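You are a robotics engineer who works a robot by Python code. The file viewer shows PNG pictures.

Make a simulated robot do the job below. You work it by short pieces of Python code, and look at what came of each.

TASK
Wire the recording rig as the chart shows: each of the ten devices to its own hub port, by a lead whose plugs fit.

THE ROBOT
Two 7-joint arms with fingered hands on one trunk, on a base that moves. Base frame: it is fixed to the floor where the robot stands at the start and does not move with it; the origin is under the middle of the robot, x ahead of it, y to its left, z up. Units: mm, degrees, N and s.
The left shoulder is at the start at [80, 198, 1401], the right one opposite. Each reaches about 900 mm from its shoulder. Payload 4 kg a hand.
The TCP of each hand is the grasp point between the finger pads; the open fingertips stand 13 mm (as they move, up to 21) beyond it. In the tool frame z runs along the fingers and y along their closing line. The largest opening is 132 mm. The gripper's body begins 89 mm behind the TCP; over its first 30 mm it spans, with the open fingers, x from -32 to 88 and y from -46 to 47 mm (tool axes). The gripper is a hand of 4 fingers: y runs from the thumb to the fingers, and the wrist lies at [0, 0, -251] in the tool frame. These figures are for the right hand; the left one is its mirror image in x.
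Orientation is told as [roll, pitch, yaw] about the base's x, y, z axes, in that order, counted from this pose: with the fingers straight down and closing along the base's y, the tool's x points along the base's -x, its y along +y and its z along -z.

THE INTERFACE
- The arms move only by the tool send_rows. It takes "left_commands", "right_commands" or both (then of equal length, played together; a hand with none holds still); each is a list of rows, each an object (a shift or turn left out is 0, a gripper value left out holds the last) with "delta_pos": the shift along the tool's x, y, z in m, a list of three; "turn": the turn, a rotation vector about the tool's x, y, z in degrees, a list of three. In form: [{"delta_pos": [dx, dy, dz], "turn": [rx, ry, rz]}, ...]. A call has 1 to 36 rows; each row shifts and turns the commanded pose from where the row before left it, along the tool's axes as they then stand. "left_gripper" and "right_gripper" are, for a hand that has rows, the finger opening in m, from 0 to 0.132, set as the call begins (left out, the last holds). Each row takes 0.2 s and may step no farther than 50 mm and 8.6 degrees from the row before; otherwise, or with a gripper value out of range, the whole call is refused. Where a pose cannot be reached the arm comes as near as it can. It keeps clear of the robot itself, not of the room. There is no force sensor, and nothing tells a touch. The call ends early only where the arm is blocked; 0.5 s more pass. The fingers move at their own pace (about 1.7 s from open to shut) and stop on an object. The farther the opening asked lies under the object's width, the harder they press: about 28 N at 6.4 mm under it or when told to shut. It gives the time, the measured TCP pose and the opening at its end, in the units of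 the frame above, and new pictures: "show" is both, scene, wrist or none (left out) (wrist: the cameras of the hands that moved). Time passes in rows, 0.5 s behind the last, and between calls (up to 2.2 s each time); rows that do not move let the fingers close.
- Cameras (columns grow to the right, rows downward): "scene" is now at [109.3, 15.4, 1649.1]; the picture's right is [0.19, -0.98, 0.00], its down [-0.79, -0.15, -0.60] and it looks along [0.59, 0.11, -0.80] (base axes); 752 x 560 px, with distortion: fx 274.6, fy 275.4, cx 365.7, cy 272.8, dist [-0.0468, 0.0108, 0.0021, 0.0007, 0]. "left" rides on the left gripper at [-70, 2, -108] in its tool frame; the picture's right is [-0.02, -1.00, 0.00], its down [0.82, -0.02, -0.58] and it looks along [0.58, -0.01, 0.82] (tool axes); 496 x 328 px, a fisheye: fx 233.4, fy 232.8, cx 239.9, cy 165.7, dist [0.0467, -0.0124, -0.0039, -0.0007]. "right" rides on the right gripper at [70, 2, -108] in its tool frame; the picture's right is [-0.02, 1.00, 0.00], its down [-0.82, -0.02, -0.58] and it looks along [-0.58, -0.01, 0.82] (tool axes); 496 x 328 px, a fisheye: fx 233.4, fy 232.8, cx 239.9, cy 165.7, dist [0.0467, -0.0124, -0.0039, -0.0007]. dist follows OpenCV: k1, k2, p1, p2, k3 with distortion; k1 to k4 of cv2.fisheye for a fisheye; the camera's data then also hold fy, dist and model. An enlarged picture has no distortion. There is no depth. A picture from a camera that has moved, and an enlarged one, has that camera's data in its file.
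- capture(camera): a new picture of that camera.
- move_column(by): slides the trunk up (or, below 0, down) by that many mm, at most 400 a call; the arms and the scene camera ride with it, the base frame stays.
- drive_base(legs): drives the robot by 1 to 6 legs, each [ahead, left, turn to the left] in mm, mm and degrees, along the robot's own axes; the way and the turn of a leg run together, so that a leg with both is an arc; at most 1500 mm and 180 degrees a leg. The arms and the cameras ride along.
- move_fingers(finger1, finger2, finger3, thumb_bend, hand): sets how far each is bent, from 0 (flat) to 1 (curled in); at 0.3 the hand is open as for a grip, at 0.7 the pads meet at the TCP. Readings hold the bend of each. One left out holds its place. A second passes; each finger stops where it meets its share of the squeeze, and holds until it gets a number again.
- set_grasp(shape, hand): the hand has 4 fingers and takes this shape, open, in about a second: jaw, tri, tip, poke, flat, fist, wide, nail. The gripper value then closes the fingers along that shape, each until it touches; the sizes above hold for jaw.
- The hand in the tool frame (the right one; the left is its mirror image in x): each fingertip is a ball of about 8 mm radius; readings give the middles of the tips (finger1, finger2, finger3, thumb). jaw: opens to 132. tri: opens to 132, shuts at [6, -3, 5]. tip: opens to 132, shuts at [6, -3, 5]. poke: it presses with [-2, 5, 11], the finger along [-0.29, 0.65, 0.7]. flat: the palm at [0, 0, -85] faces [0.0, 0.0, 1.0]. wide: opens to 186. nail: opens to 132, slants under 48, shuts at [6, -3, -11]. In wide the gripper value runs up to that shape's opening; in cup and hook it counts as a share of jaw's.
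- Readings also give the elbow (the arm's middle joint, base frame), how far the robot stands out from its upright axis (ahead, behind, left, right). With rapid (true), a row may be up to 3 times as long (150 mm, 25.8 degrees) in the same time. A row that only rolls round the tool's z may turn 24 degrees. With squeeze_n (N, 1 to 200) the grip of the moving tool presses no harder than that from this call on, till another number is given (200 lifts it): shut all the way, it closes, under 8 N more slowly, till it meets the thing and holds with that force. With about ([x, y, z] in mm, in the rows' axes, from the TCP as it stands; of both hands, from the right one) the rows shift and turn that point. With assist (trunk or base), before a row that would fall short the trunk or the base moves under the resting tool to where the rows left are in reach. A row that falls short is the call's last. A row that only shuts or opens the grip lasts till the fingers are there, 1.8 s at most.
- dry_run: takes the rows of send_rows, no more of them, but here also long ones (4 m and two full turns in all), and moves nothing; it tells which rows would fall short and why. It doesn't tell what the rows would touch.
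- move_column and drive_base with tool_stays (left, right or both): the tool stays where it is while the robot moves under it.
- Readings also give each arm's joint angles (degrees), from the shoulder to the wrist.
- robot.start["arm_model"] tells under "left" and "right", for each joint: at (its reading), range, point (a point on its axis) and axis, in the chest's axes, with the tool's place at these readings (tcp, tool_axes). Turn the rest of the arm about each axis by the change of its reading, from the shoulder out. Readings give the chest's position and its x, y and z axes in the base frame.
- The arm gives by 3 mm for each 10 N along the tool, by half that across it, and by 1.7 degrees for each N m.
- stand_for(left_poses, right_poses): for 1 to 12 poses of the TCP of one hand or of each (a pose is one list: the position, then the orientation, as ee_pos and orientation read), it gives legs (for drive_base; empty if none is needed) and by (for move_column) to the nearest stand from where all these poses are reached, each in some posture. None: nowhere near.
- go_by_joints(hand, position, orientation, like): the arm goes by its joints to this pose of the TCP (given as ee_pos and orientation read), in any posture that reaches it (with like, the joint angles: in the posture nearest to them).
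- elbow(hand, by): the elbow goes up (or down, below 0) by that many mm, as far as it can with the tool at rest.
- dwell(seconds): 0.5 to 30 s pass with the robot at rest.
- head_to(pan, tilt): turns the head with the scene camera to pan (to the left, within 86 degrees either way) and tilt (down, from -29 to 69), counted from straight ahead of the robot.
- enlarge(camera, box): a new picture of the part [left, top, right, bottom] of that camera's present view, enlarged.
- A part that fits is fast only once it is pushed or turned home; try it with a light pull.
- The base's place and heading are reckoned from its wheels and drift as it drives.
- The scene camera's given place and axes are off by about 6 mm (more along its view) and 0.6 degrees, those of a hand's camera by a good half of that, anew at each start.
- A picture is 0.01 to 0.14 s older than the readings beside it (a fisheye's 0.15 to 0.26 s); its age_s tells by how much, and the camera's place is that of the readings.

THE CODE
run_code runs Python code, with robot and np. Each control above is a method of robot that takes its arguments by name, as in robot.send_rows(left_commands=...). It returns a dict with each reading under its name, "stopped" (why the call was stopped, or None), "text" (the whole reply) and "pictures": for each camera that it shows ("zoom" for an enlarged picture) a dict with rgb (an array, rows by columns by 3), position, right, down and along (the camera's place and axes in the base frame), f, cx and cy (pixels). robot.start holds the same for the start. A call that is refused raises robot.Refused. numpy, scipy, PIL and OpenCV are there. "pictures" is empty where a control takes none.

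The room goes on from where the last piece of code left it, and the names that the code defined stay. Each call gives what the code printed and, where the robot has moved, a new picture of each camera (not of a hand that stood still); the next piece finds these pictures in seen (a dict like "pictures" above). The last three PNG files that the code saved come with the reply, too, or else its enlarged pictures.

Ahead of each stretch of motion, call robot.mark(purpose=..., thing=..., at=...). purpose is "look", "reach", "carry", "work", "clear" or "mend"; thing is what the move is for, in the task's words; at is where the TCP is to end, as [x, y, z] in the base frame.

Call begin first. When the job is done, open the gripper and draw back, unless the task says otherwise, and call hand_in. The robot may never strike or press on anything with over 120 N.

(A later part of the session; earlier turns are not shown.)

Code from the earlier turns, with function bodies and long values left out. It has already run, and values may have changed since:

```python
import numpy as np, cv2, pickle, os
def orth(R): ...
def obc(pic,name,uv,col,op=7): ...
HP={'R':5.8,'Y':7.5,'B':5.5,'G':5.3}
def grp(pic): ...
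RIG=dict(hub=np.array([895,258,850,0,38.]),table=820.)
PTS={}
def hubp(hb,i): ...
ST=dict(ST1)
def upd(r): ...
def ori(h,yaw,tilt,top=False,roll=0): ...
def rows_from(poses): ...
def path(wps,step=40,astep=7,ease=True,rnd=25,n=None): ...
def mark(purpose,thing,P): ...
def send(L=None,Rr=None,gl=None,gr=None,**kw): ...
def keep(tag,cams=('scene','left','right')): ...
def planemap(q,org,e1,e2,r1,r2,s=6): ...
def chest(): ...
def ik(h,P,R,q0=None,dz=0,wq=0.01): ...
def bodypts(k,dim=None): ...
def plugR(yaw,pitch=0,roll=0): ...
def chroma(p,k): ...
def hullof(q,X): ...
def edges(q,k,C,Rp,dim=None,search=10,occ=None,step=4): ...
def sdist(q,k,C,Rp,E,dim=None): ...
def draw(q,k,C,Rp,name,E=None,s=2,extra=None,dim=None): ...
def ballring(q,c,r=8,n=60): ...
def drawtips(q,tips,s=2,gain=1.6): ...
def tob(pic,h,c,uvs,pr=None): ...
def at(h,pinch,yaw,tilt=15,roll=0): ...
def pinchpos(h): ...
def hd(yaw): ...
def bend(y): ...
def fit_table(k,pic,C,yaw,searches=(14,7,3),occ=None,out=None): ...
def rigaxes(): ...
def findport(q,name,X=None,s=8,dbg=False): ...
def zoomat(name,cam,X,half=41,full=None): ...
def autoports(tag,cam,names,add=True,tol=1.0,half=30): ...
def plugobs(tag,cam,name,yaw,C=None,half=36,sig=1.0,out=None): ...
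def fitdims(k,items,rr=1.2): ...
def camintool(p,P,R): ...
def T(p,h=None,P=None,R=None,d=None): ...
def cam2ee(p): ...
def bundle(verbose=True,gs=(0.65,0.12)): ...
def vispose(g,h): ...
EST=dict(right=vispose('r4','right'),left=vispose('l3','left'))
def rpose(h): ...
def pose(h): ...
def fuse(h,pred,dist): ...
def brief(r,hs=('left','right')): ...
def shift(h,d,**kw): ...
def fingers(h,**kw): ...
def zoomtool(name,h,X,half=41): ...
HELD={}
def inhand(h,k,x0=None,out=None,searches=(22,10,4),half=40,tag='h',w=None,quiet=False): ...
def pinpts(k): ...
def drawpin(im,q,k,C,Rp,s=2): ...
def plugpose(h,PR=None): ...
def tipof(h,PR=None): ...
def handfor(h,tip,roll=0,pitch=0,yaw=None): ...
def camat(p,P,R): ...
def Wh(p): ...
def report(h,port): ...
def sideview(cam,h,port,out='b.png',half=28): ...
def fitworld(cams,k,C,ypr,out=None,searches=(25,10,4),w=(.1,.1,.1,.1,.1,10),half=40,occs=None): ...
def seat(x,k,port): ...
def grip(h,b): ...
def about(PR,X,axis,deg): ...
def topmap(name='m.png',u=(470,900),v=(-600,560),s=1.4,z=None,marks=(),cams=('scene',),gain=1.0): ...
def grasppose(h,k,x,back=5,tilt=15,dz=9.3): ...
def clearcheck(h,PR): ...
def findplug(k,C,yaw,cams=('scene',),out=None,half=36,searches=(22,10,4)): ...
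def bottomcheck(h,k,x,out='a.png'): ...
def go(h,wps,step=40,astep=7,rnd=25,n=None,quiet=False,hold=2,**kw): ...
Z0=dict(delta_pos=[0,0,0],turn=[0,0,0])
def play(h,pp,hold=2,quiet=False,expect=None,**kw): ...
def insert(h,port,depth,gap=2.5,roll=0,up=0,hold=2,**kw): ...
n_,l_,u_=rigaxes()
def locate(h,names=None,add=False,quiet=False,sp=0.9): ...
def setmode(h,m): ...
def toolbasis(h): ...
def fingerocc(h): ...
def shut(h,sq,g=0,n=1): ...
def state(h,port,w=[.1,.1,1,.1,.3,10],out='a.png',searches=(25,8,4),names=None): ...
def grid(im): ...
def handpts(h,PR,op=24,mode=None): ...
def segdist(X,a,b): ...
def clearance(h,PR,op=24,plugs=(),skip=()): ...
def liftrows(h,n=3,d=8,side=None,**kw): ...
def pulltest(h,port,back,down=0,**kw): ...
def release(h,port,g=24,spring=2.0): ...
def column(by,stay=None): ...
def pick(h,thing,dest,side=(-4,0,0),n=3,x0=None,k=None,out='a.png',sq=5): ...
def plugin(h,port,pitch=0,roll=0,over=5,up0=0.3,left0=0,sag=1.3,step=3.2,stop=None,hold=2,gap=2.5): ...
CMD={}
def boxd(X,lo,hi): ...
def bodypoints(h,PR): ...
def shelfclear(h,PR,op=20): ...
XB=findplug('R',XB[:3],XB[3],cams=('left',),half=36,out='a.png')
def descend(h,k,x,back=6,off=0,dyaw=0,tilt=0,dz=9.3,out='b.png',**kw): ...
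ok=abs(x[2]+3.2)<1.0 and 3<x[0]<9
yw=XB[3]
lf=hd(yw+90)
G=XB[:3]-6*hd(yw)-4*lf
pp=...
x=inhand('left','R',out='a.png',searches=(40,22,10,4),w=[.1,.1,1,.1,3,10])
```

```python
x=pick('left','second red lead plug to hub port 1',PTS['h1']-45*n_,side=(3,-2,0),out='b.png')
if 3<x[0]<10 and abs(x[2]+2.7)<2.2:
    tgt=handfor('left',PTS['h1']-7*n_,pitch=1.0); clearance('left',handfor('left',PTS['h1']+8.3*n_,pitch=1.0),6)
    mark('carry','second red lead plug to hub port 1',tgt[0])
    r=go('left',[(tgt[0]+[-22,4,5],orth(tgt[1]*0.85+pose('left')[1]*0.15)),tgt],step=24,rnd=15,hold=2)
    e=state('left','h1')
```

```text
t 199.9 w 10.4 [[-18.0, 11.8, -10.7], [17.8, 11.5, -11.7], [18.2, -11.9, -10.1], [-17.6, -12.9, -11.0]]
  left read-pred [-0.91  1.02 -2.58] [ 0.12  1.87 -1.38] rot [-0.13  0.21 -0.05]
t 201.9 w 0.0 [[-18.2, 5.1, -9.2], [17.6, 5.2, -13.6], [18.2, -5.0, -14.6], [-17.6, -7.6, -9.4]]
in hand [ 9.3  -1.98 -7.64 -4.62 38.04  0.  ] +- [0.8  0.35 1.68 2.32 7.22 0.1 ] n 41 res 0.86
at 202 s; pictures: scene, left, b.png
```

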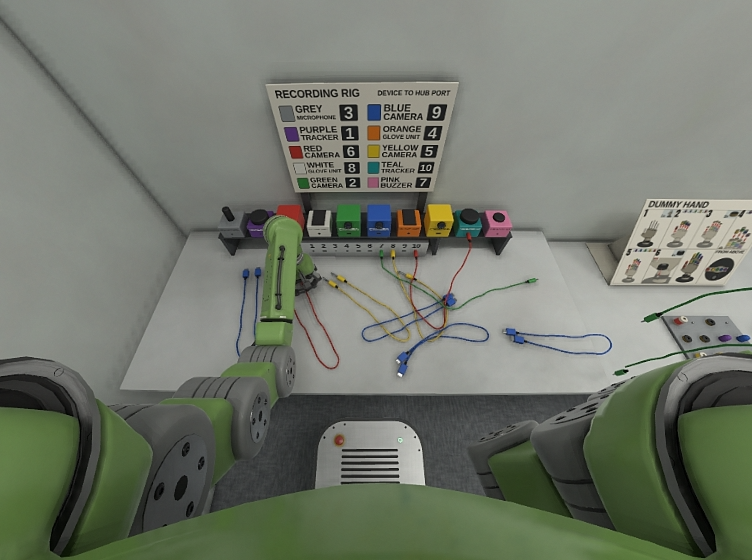

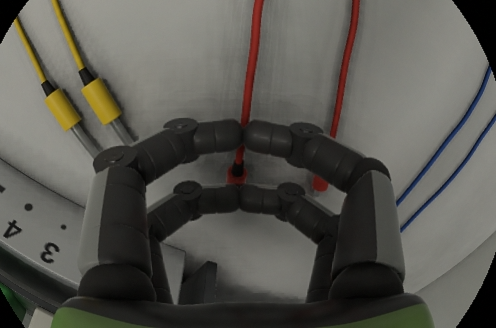

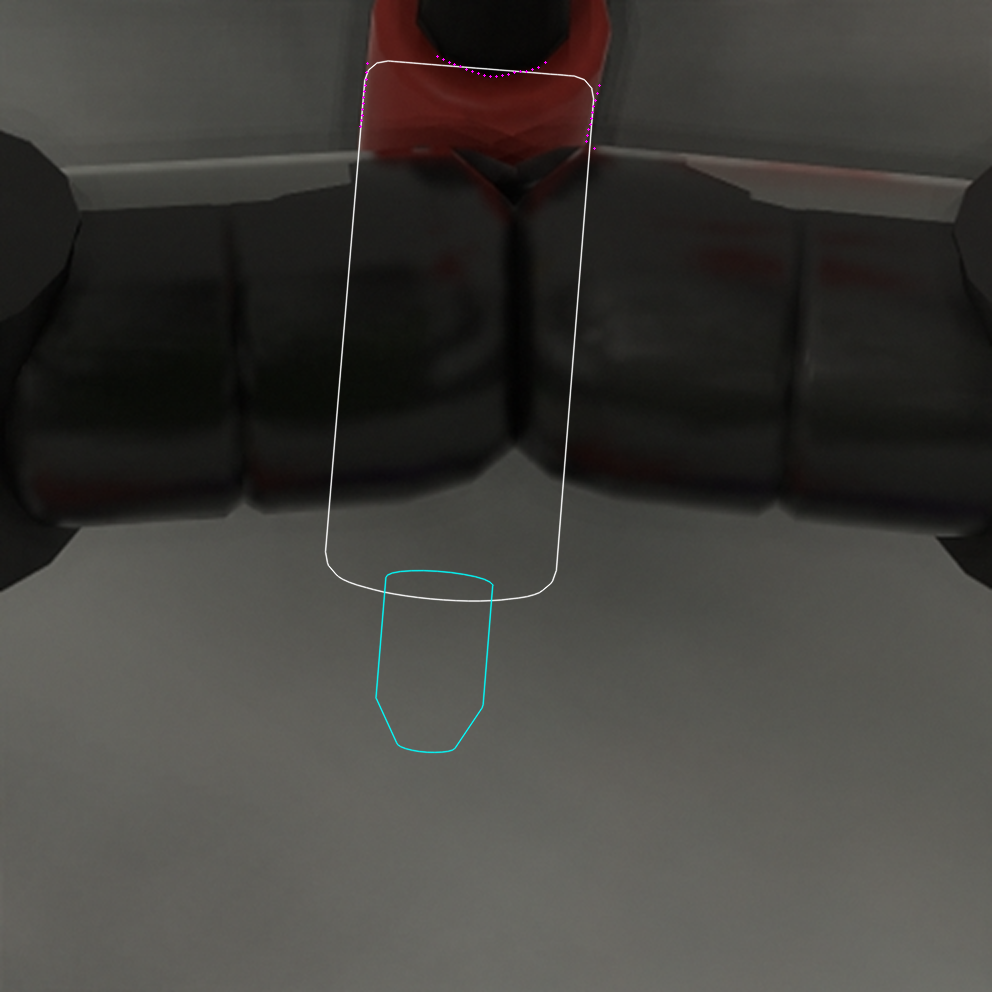

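```python
p0=pinchpos('left'); print(p0)
tg=p0-5*lf; tg[2]=RIG['table']+22
mark('mend','plug of the second red lead: set down to grip anew',at('left',tg,yw,0)[0])
r=go('left',[at('left',tg,yw,0)],step=7,hold=1,quiet=True)
r=shut('left',24,g=23)
r=send(L=[Z0]*2)
XB=findplug('R',tg+6*hd(yw),yw,cams=('left',),half=40,out='a.png',searches=(60,25,10,4)); print(pinchpos('left'))
```

```text
[770.77 294.32 852.13]
  left read-pred [-0.12 -0.11 -0.81] [-0.92  0.18 -0.55] rot [-0.24 -0.22  0.07]
t 204.6 w 23.0 [[-18.0, 19.6, -10.6], [18.1, 19.3, -11.6], [18.5, -19.8, -11.3], [-18.0, -19.9, -10.9]]
plug [777.36 291.29 826.21  26.51  -0.     0.  ] n [199] res 0.71
[772.97 290.07 842.03]
at 205 s; pictures: scene, left, a.png
```

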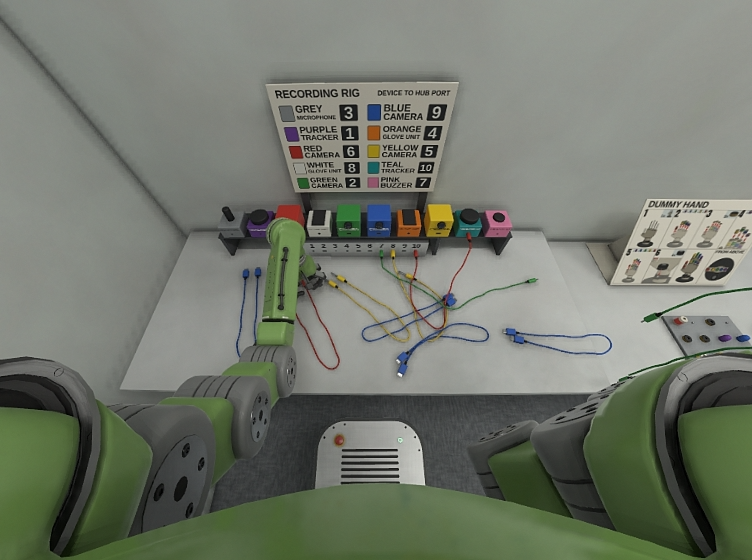

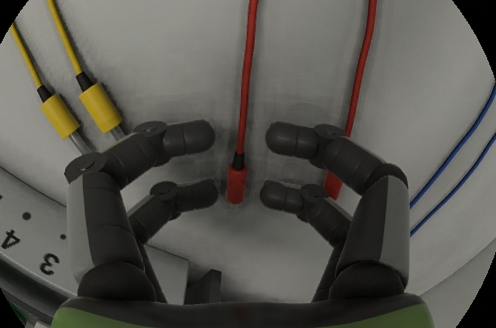

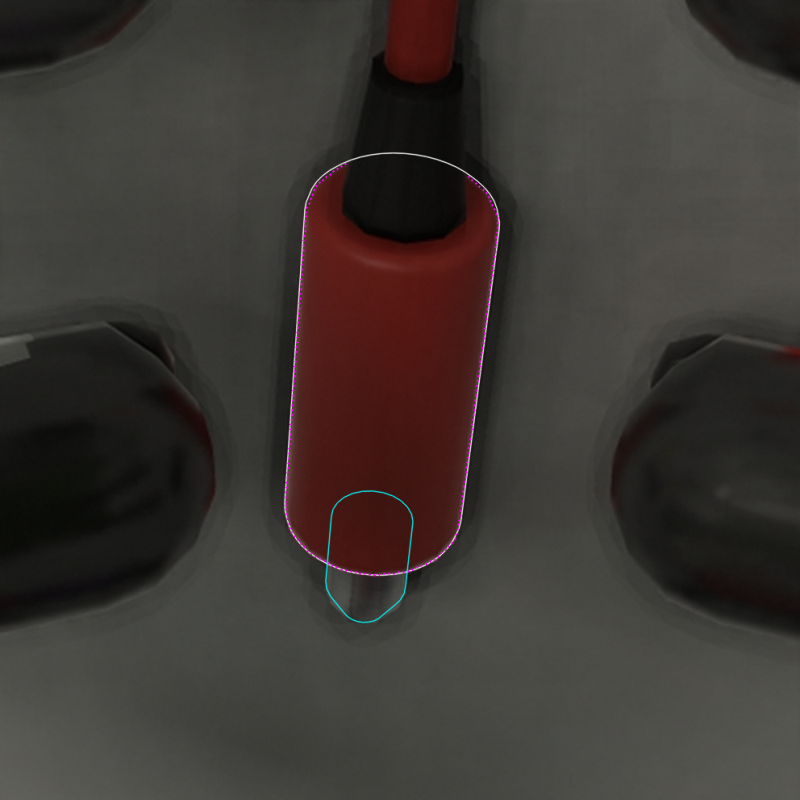

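```python
def sizefit(h,k,x,out=None,half=38,gain=0.8,searches=(22,10,4)):
    "a plug lying on the table, its height left free: corrects the hand's height"
    y=fitworld([h],k,x[:3],[x[3],0,0],out,searches=searches,w=(.02,.02,.3,.02,100,100),half=half)
    dz=(RIG['table']+HP[k]-y[2])*gain; P,R=pose(h); EST[h]=(P+[0,0,dz],R); print('height corr %.2f'%dz)
    return findplug(k,y[:3],y[3],cams=(h,),half=half,searches=(8,4))
def pick(h,thing,dest,side=(-4,0,0),n=3,x0=None,out='a.png',sq=5):
    r=shut(h,sq)
    for i in range(3):
        t=np.array(r[h+'_fingertips'])
        if t[0,1]-t[3,1]<17: break
        r=send(L=[Z0]*2) if h=='left' else send(Rr=[Z0]*2); print('wait',r[h+'_grip_width'],r[h+'_fingertips'])
    t=np.array(r[h+'_fingertips'])
    if t[0,1]-t[3,1]>=17: print('NOT CLOSED'); return None
    mark('carry',thing,dest)
    pp=liftrows(h,n,8,side=side); r=play(h,pp,hold=0,quiet=True)
    r=shut(h,24); k,x=HELD[h]; x=np.array([x[0],0,x[2]+0.8,x[3]/2,x[4],0]) if x0 is None else x0
    return inhand(h,k,x,out=out,w=[.1,.1,1,.1,.3,.1 if k=='B' else 10],searches=(30,10,4))
XB=sizefit('left','R',XB)
mark('reach','plug of the second red lead',XB[:3])
x=descend('left','R',XB,back=5.5,off=0,dyaw=1.5,dz=9.2)
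ok=abs(x[2]+3.2)<1.0 and 3<x[0]<9
print(ok)
if ok: x=pick('left','second red lead plug to hub port 1',PTS['h1']-45*n_,side=(3,-1,0))
```

```text
plug [778.26 291.8  825.13  26.45   0.     0.  ] n [208] res 0.17
height corr 0.87
plug [778.07 291.69 826.21  26.45   0.     0.  ] n [210] res 0.27
  left read-pred [ 0.54 -1.67  0.09] [-1.4   1.6  -1.21] rot [ 0.18  0.26 -0.19]
t 208.8 stopped None
left pinch [773.03 289.14 829.22] tilt 0.3 q [-0.1, 23.1, -3.1, 83.5, 47.0, -130.2, -15.0] tips [[18.1, 19.3, -11.6], [18.5, -19.8, -11.3]] bend [0.68, 0.69, 0.68, 0.53]
pinch-G [-0.12 -0.1  -0.3 ]
expected [ 5.66 -0.1  -2.99]
in hand [ 5.81  0.37 -3.52 -1.19  0.84  0.  ] +- [0.13 0.01 0.15 0.06 0.3  0.1 ] n 205 res 0.13
True
t 211.6 w 0.9 [[-17.5, 6.4, -10.5], [18.0, 11.1, -10.7], [17.2, -11.9, -10.3], [-18.0, -8.1, -10.1]]
  left read-pred [-0.65 -0.55  0.54] [-0.76  0.07 -0.44] rot [ 0.   -0.16 -0.05]
t 213.3 w 0.0 [[-18.2, 5.8, -10.9], [17.9, 10.5, -12.7], [18.3, -11.0, -11.2], [-18.0, -8.1, -10.1]]
in hand [ 6.25  0.78 -4.42 -0.81  2.79  0.  ] +- [0.38 0.02 0.42 0.09 0.75 0.1 ] n 102 res 0.27
at 213 s; pictures: scene, left, b.png, a.png
```

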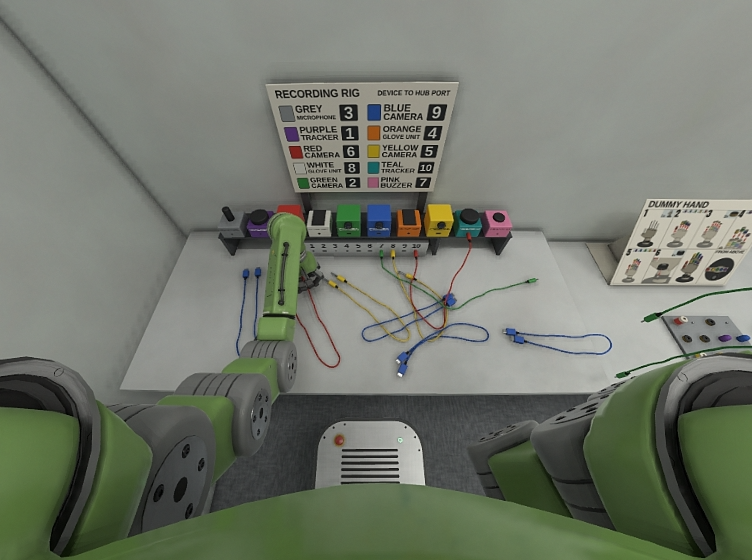

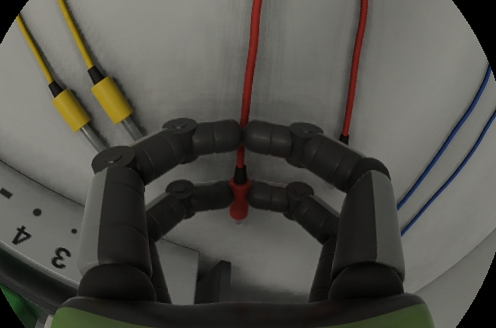

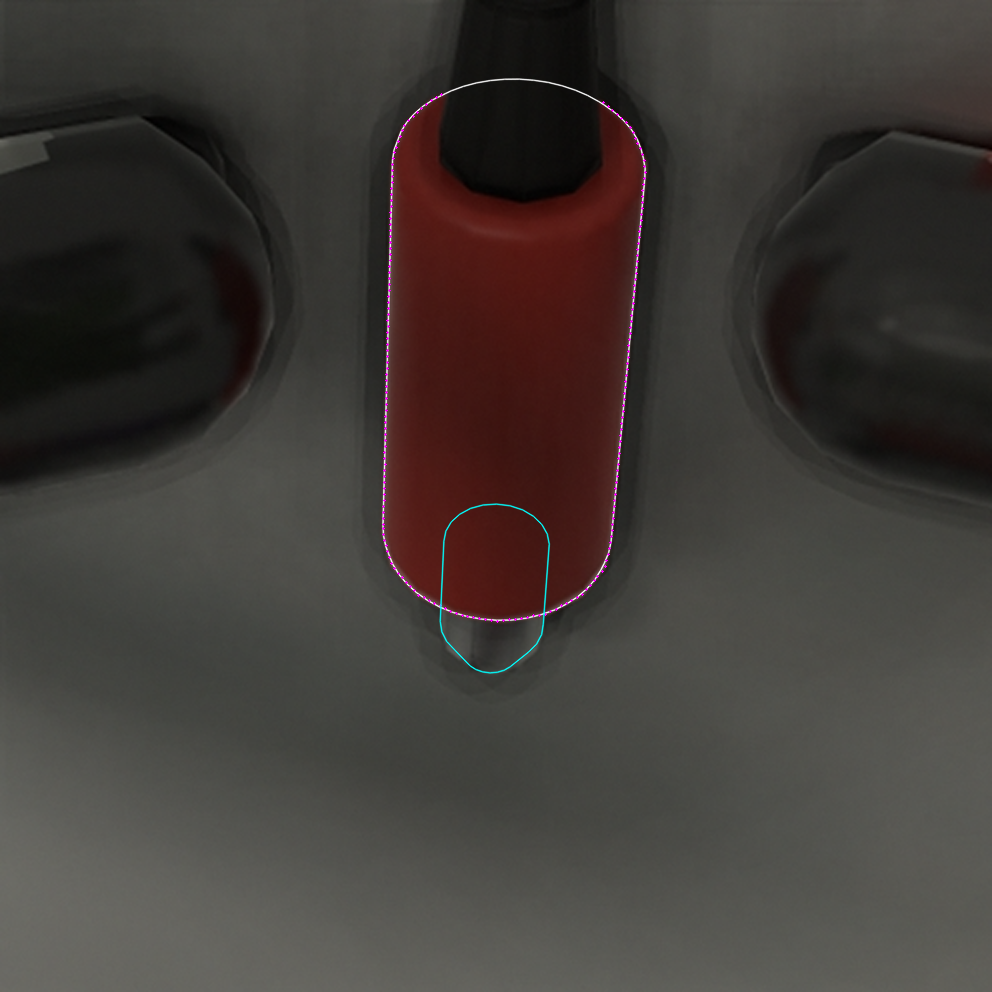

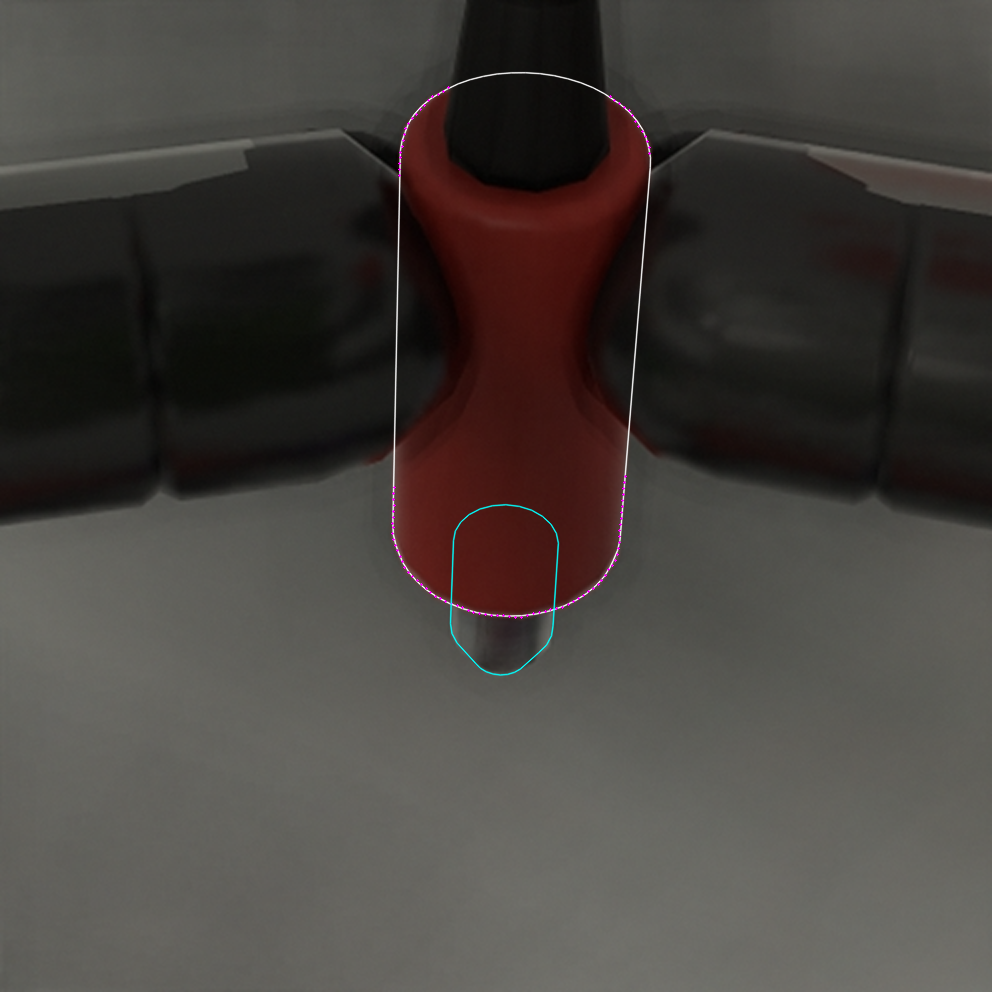

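```python
tgt=handfor('left',PTS['h1']-6*n_,pitch=2.0); clearance('left',handfor('left',PTS['h1']+8.3*n_,pitch=2.0),6)
mark('carry','second red lead plug to hub port 1',tgt[0])
r=go('left',[(tgt[0]+[-20,3,3],orth(tgt[1]*0.85+pose('left')[1]*0.15)),tgt],step=24,rnd=15,hold=2)
e=state('left','h1')
```

```text
clearance {'face': 3.8, 'table': 25.4}
  left read-pred [ 0.04  1.87 -1.46] [-0.24  2.19 -0.29] rot [0.31 0.1  0.18]
t 215.2 stopped None
left pinch [852.95 268.3  853.51] tilt 0.9 q [-1.4, 41.3, -6.5, 62.7, 41.7, -121.6, -46.4] tips [[17.9, 10.5, -12.7], [18.3, -11.0, -11.2]] bend [0.75, 0.74, 0.74, 0.61]
in hand [ 6.6   0.52 -4.32 -0.35  2.9   0.  ] +- [0.35 0.02 0.39 0.09 0.7  0.1 ] n 102 res 0.19
locate ['h1', 'h5', 'h6'] corr [-0.59  0.05  0.43 -0.01 -0.   -0.01] +- [0.2  0.1  0.19] max res 0.2
tip-port (in,left,up) [-6.29  1.15  0.03] yaw 0.6 pitch 2.0 roll 0.3
pinch [852.36 268.35 853.94] tips [[-18.2, 5.8, -10.9], [17.9, 10.5, -12.7], [18.3, -11.0, -11.2], [-18.0, -8.1, -10.1]]
at 216 s; pictures: scene, left, a.png
```

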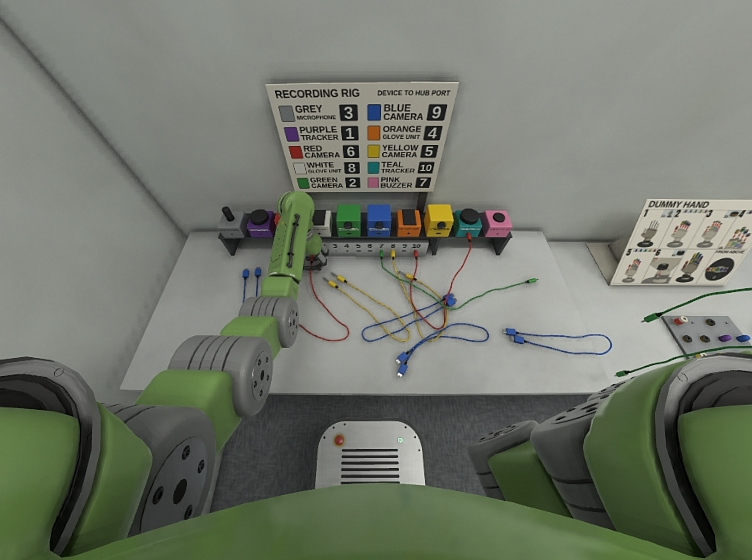

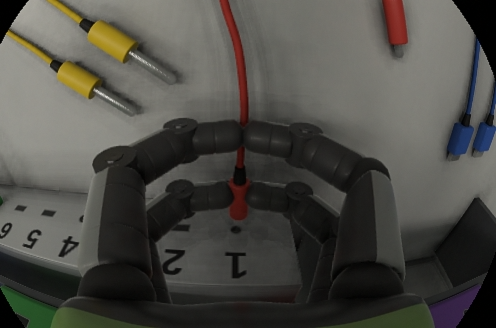

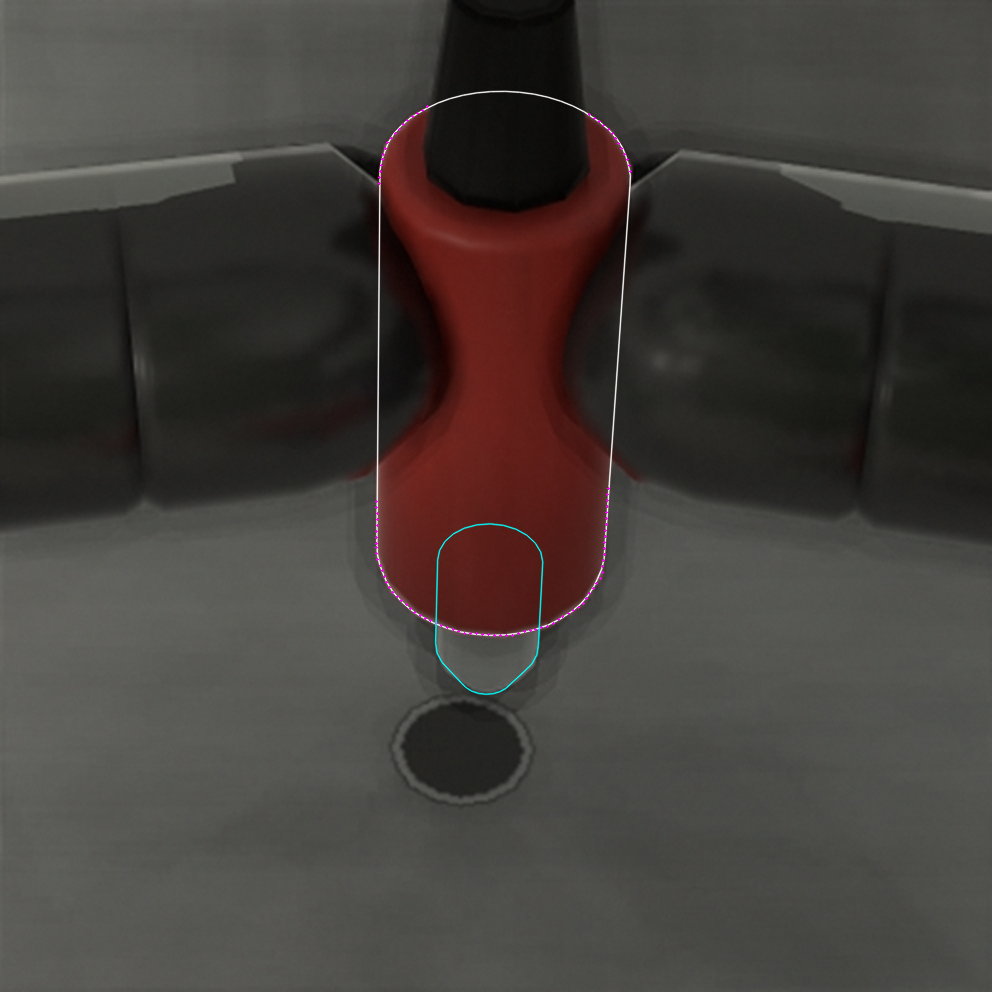

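```python
r=plugin('left','h1',pitch=2.4,up0=0.0)
e=state('left','h1'); print('cmd-actual',CMD['left'][0]-pose('left')[0])
```

```text
left read-pred [ 0.29  0.81 -1.07] [ 0.13  1.12 -1.29] rot [-0.09  0.14 -0.33]
t 217.9 stopped None
left pinch [867.83 267.68 854.35] tilt 0.6 q [-1.3, 45.8, -7.9, 56.5, 39.3, -116.7, -50.2] tips [[17.9, 10.5, -12.7], [18.3, -11.0, -11.2]] bend [0.75, 0.74, 0.74, 0.61]
chest [0.0013, -0.0006, 1.0]
in hand [ 5.81  0.61 -4.29  0.13  2.23  0.  ] +- [0.33 0.02 0.37 0.09 0.65 0.1 ] n 103 res 0.25
locate ['h4', 'h5', 'h6'] corr [-0.1  -0.55 -0.07  0.    0.    0.01] +- [0.35 0.35 0.34] max res 0.4
tip-port (in,left,up) [ 8.33 -0.11  0.26] yaw 0.2 pitch 1.6 roll -0.1
pinch [867.73 267.13 854.28] tips [[-18.2, 5.8, -10.9], [17.9, 10.5, -12.7], [18.3, -11.0, -11.2], [-18.0, -8.1, -10.1]]
cmd-actual [4.21 0.08 1.89]
at 219 s; pictures: scene, left, a.png
```

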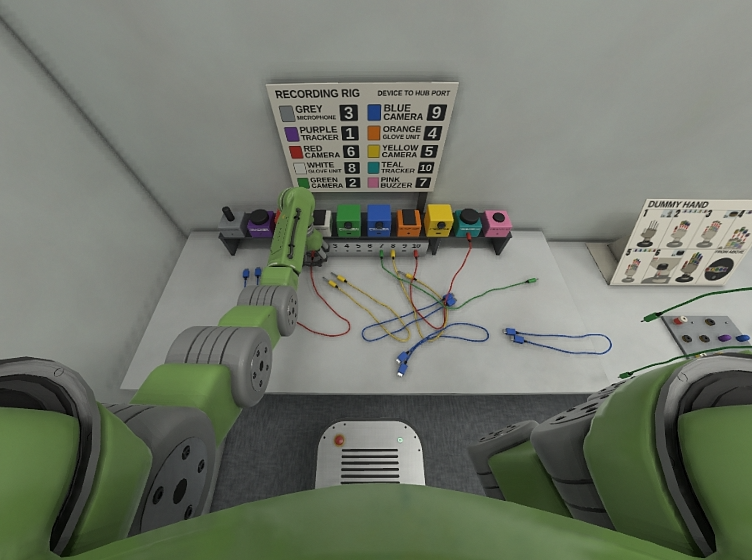

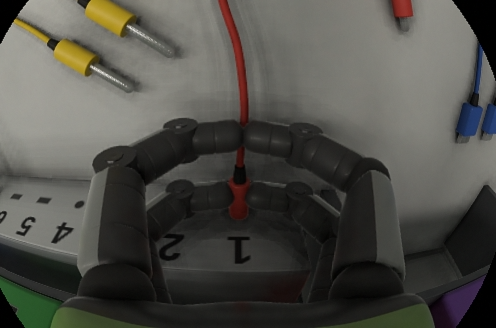

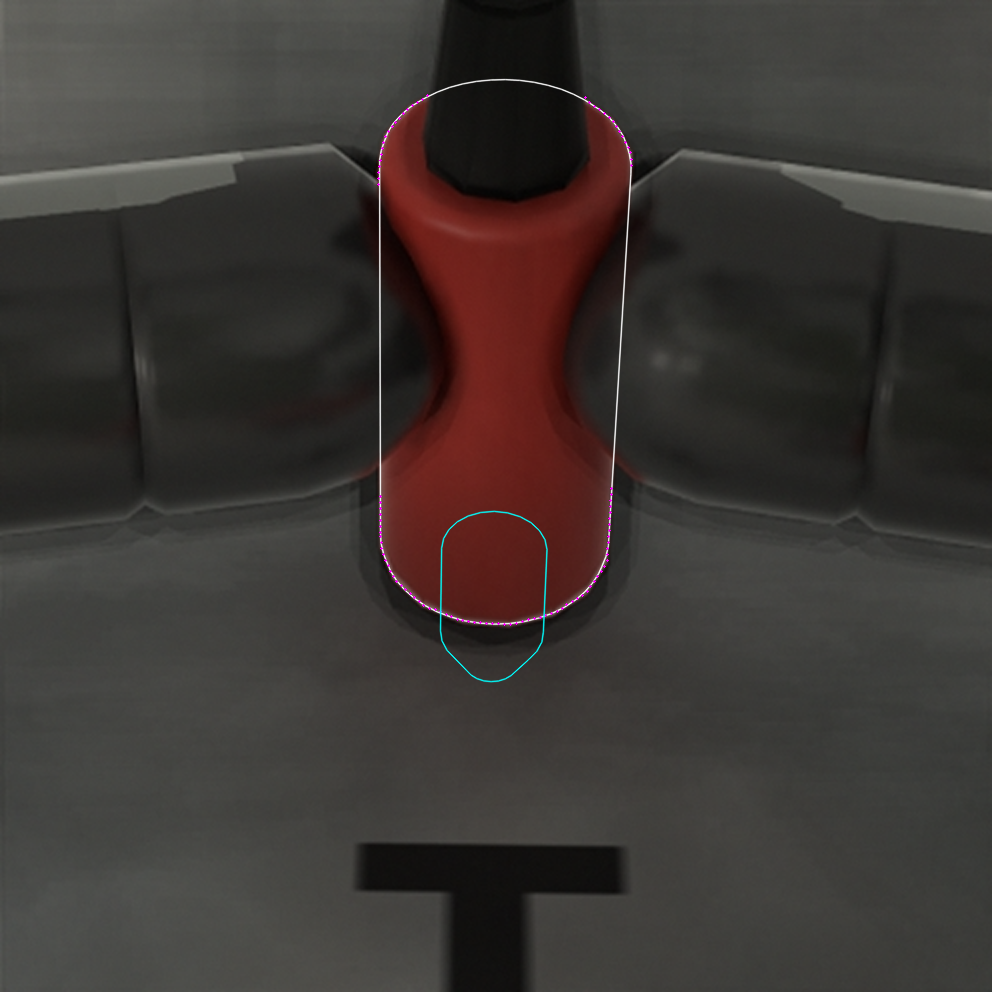

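```python
def more(h,port,d,up,left=0,gain=0.6):
    P,R=pose(h); v=d*n_+up*u_+left*l_
    r=play(h,[(P,R),(P+v*[.45,.8,.8],R),(P+v,R)],hold=2,expect=(P+gain*n_+0.3*up*u_,R),quiet=True); CMD[h]=(CMD[h][0]+v,CMD[h][1]); print('chest',ST['chest axes'][2])
    e=state(h,port); print('cmd-actual',CMD[h][0]-pose(h)[0]); return e
e=more('left','h1',2.5,1.0)
```

```text
left read-pred [ 0.95  1.11 -0.18] [ 0.85  1.98 -1.39] rot [ 0.02 -0.   -0.1 ]
chest [0.0007, -0.0007, 1.0]
in hand [ 5.57  0.57 -4.31 -0.05  1.57  0.  ] +- [0.35 0.02 0.4  0.09 0.69 0.1 ] n 99 res 0.24
locate ['h4', 'h5', 'h6'] corr [ 0.35 -0.53  0.04 -0.01  0.    0.03] +- [0.36 0.36 0.35] max res 0.4
tip-port (in,left,up) [ 9.44 -0.12 -0.  ] yaw -0.1 pitch 0.9 roll -0.1
pinch [869.07 267.23 854.27] tips [[-18.2, 5.8, -10.9], [18.6, 9.5, -10.6], [18.3, -11.0, -11.2], [-18.0, -8.1, -10.1]]
cmd-actual [ 5.37 -0.08  2.89]
at 222 s; pictures: scene, a.png
```

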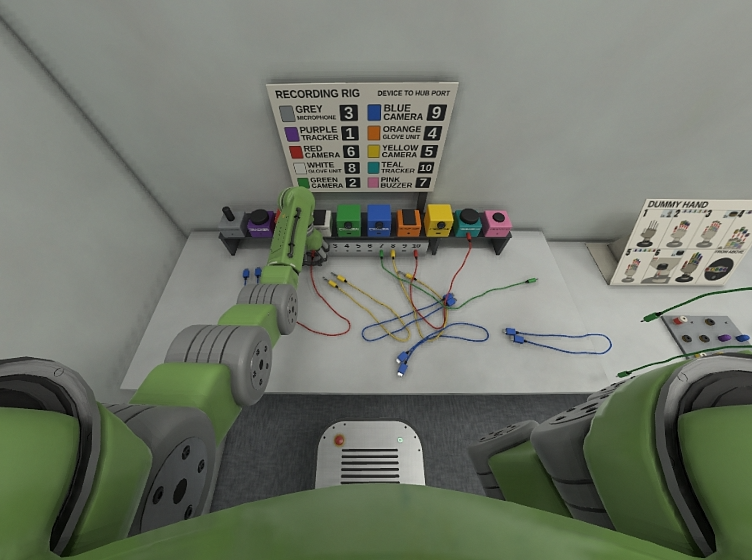

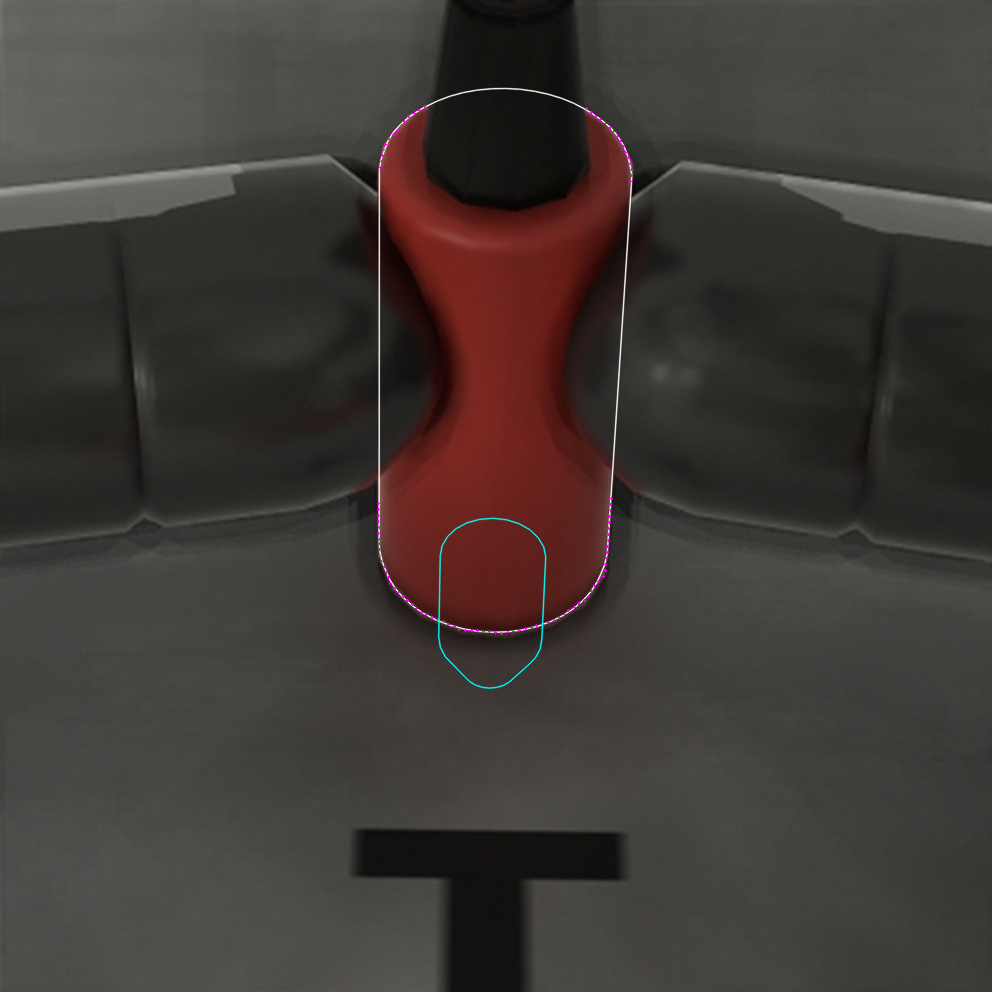

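```python
e=pulltest('left','h1',7.7,3.2)
topmap('b.png',u=(470,920),v=(60,620),s=2.4)
```

```text
left read-pred [ 0.75  0.62 -1.88] [-0.48  1.52 -2.13] rot [-0.03 -0.21  0.19]
chest [0.003, -0.0004, 1.0]
in hand [ 5.94  0.58 -4.11 -0.14  1.05  0.  ] +- [0.39 0.02 0.44 0.1  0.74 0.1 ] n 98 res 0.24
locate ['h4', 'h5', 'h6'] corr [-0.68 -0.42  0.97 -0.03 -0.   -0.03] +- [0.37 0.36 0.36] max res 0.5
tip-port (in,left,up) [8.86 0.02 0.27] yaw -0.0 pitch 0.6 roll -0.1
pinch [868.1  267.34 854.45] tips [[-18.2, 5.8, -10.9], [18.6, 9.5, -10.6], [18.3, -11.0, -11.2], [-18.0, -8.1, -10.1]]
at 226 s; pictures: scene, a.png, b.png
```

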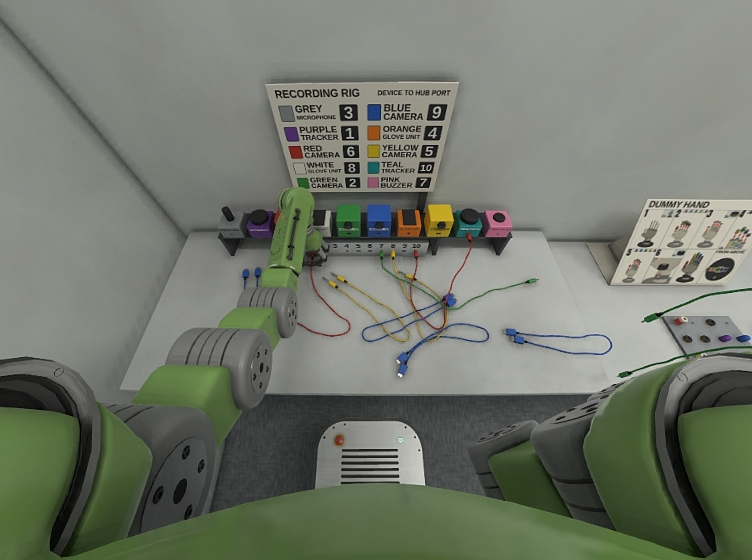

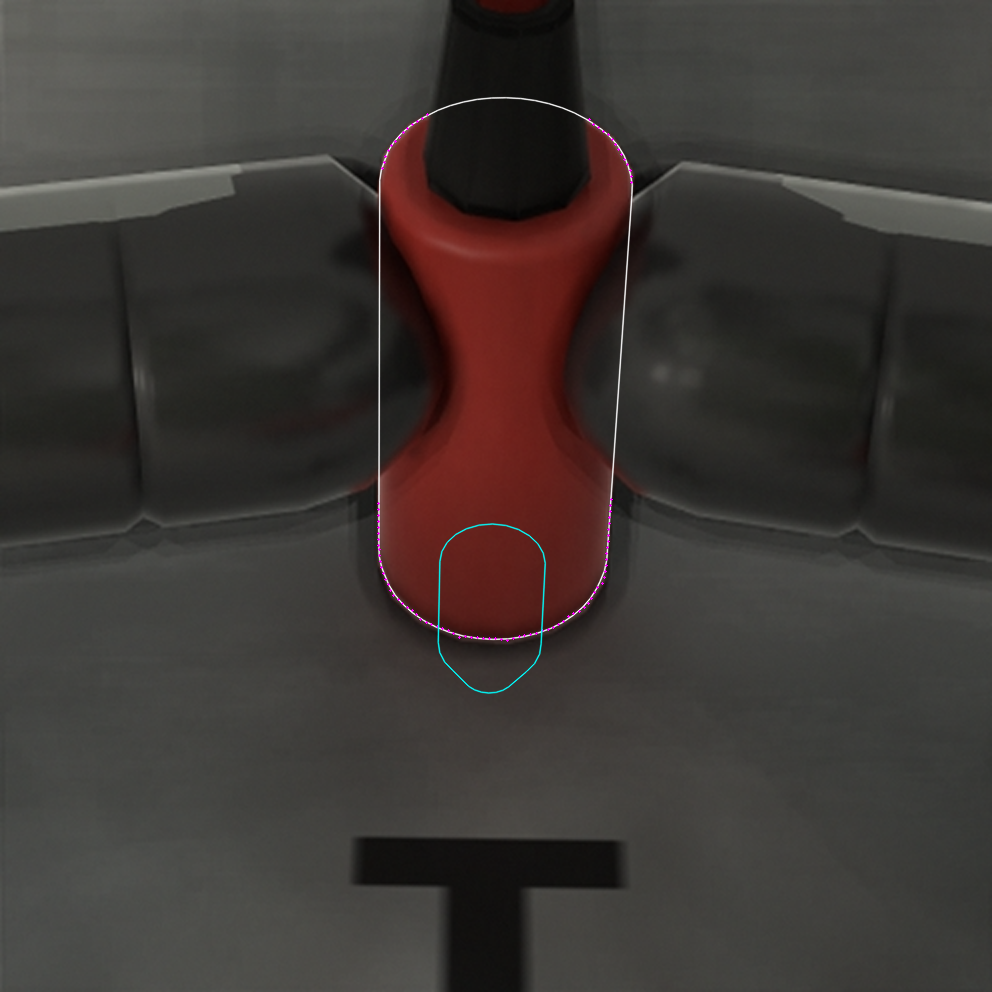

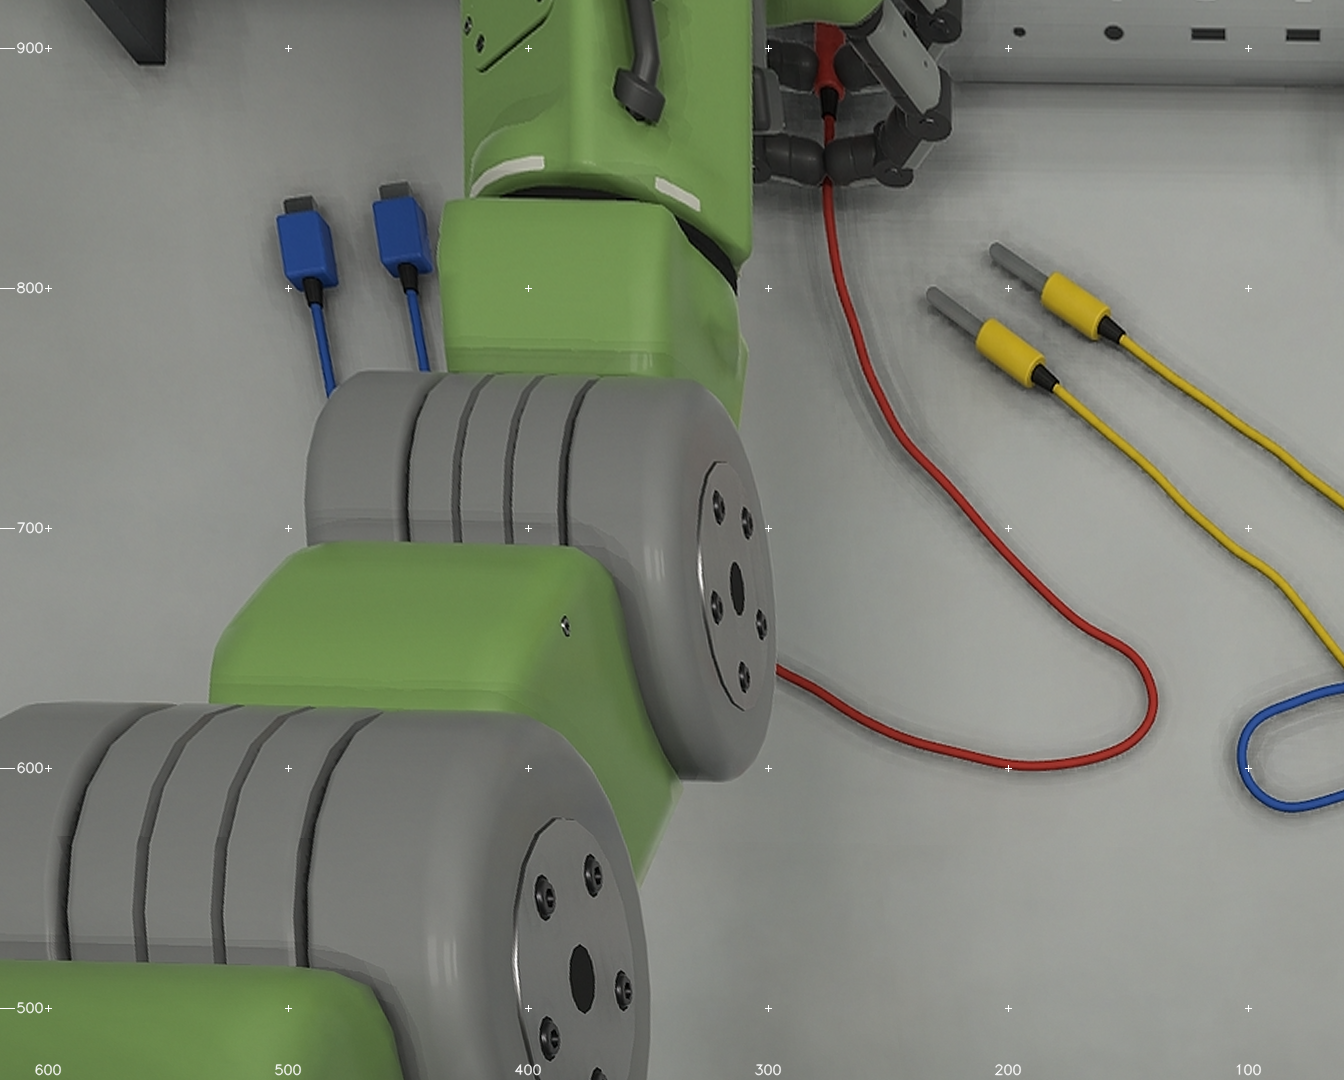

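```python
XB=findplug('B',[820,451],8); XA=findplug('B',[815,491],8)
p0=release('left','h1',g=27)
G=XB[:3]-8*hd(XB[3]); G[2]=RIG['table']+9.3
mark('reach','plug of the blue lead at the left',at('left',G,XB[3],0)[0])
r=go('left',[at('left',p0+[-12,2,26],0,0),at('left',G+[0,-35,48],XB[3],0),at('left',G+[0,0,24],XB[3],0)],step=34,rnd=25,hold=2)
locate('left')
XB=sizefit('left','B',XB,out='a.png'); XA=findplug('B',XA[:3],XA[3],cams=('left',),half=36)
```

```text
plug [819.31 450.87 826.01   9.2   -0.     0.  ] n [48] res 0.12
plug [813.89 490.45 826.01   8.74  -0.     0.  ] n [49] res 0.17
t 229.7 w 27.6 [[-17.5, 22.1, -10.7], [19.2, 22.0, -11.3], [17.9, -22.2, -10.8], [-18.6, -21.6, -10.8]]
  left read-pred [ 1.42 -0.93 -1.01] [ 1.35  1.12 -1.44] rot [0.04 0.11 0.21]
t 232.4 stopped None
left pinch [812.47 449.72 852.66] tilt 0.1 q [18.4, 35.8, -3.0, 67.1, 43.5, -124.3, -55.5] tips [[19.2, 22.0, -11.3], [17.9, -22.2, -10.8]] bend [0.67, 0.67, 0.67, 0.51]
no ports seen
plug [820.65 450.92 826.41   8.25  -0.    -0.  ] n [247] res 0.14
height corr -0.32
plug [820.68 450.89 826.01   8.24  -0.    -0.  ] n [246] res 0.12
plug [814.97 490.37 826.01   8.25   0.     0.  ] n [117] res 0.18
at 232 s; pictures: scene, left, a.png
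```

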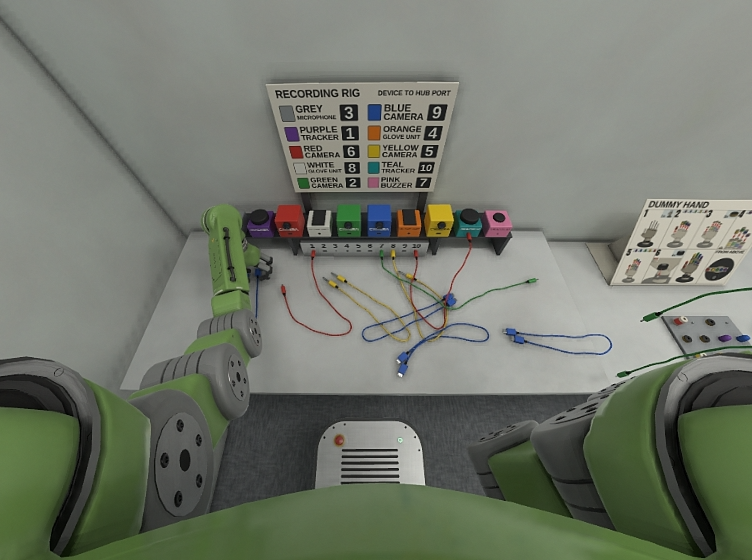

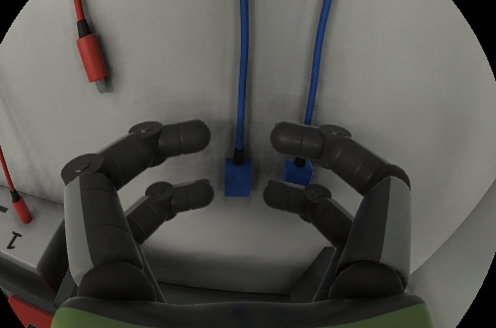

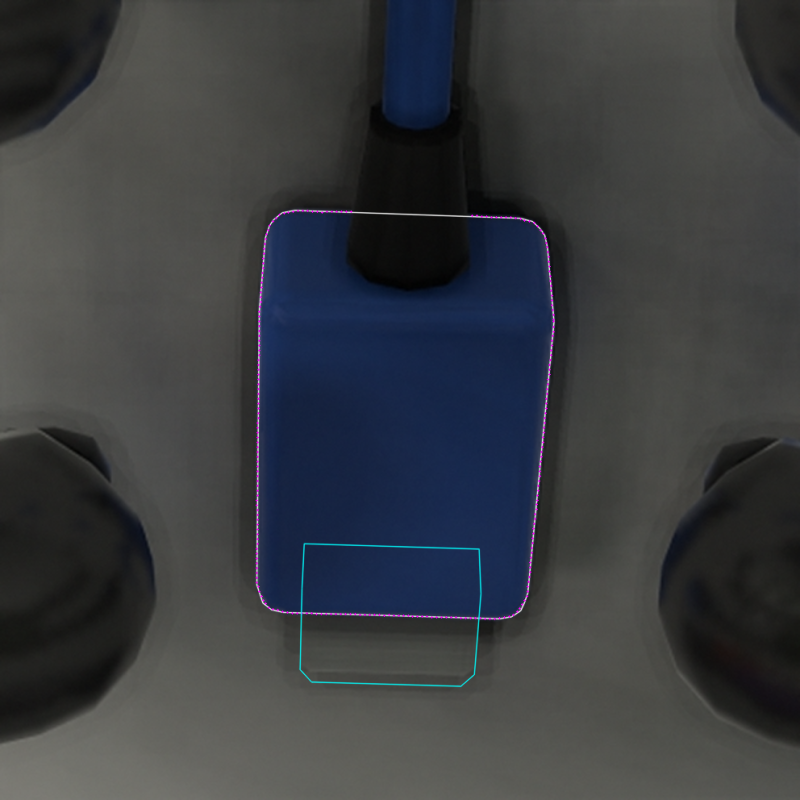

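```python
def nudge(h,k,x,dist,back=7.5,pushback=3,hi=6.5,dz=9.3,ret=3,out='b.png',tilt=0):
    yw=x[3]; f=hd(yw); lf=hd(yw+90); s=np.sign(dist); G=x[:3].copy(); G[2]=RIG['table']+dz
    w=[G-pushback*f+[0,0,hi], G-pushback*f+(dist+s*ret)*lf+[0,0,hi-2], G-back*f+dist*lf+[0,0,2.0], G-back*f+dist*lf]
    pp=path([pose(h)]+[at(h,p,yw,tilt) for p in w],step=6,rnd=3,ease=False)
    r=play(h,pp,hold=2); HELD[h]=(k,np.array([back,-s*1.5,HP[k]-dz,0,0,0.]))
    return inhand(h,k,out=out,searches=(70,35,12,4),w=[.1,.1,1,.03,3,3 if k=='B' else 10])
x=nudge('left','B',XB,-17)
```

```text
left read-pred [ 2.76  0.02 -1.81] [ 1.48  0.45 -1.17] rot [-0.04 -0.17 -0.07]
t 234.5 stopped None
left pinch [816.81 433.11 828.86] tilt 0.2 q [16.5, 36.0, -4.5, 64.5, 39.8, -117.8, -58.6] tips [[19.2, 22.0, -11.3], [17.7, -21.1, -11.1]] bend [0.67, 0.67, 0.67, 0.51]
in hand [ 5.29  3.47 -4.36 -4.66  0.58 -0.17] +- [0.13 0.01 0.15 0.08 0.32 0.19] n 233 res 0.18
at 235 s; pictures: scene, left, b.png
```

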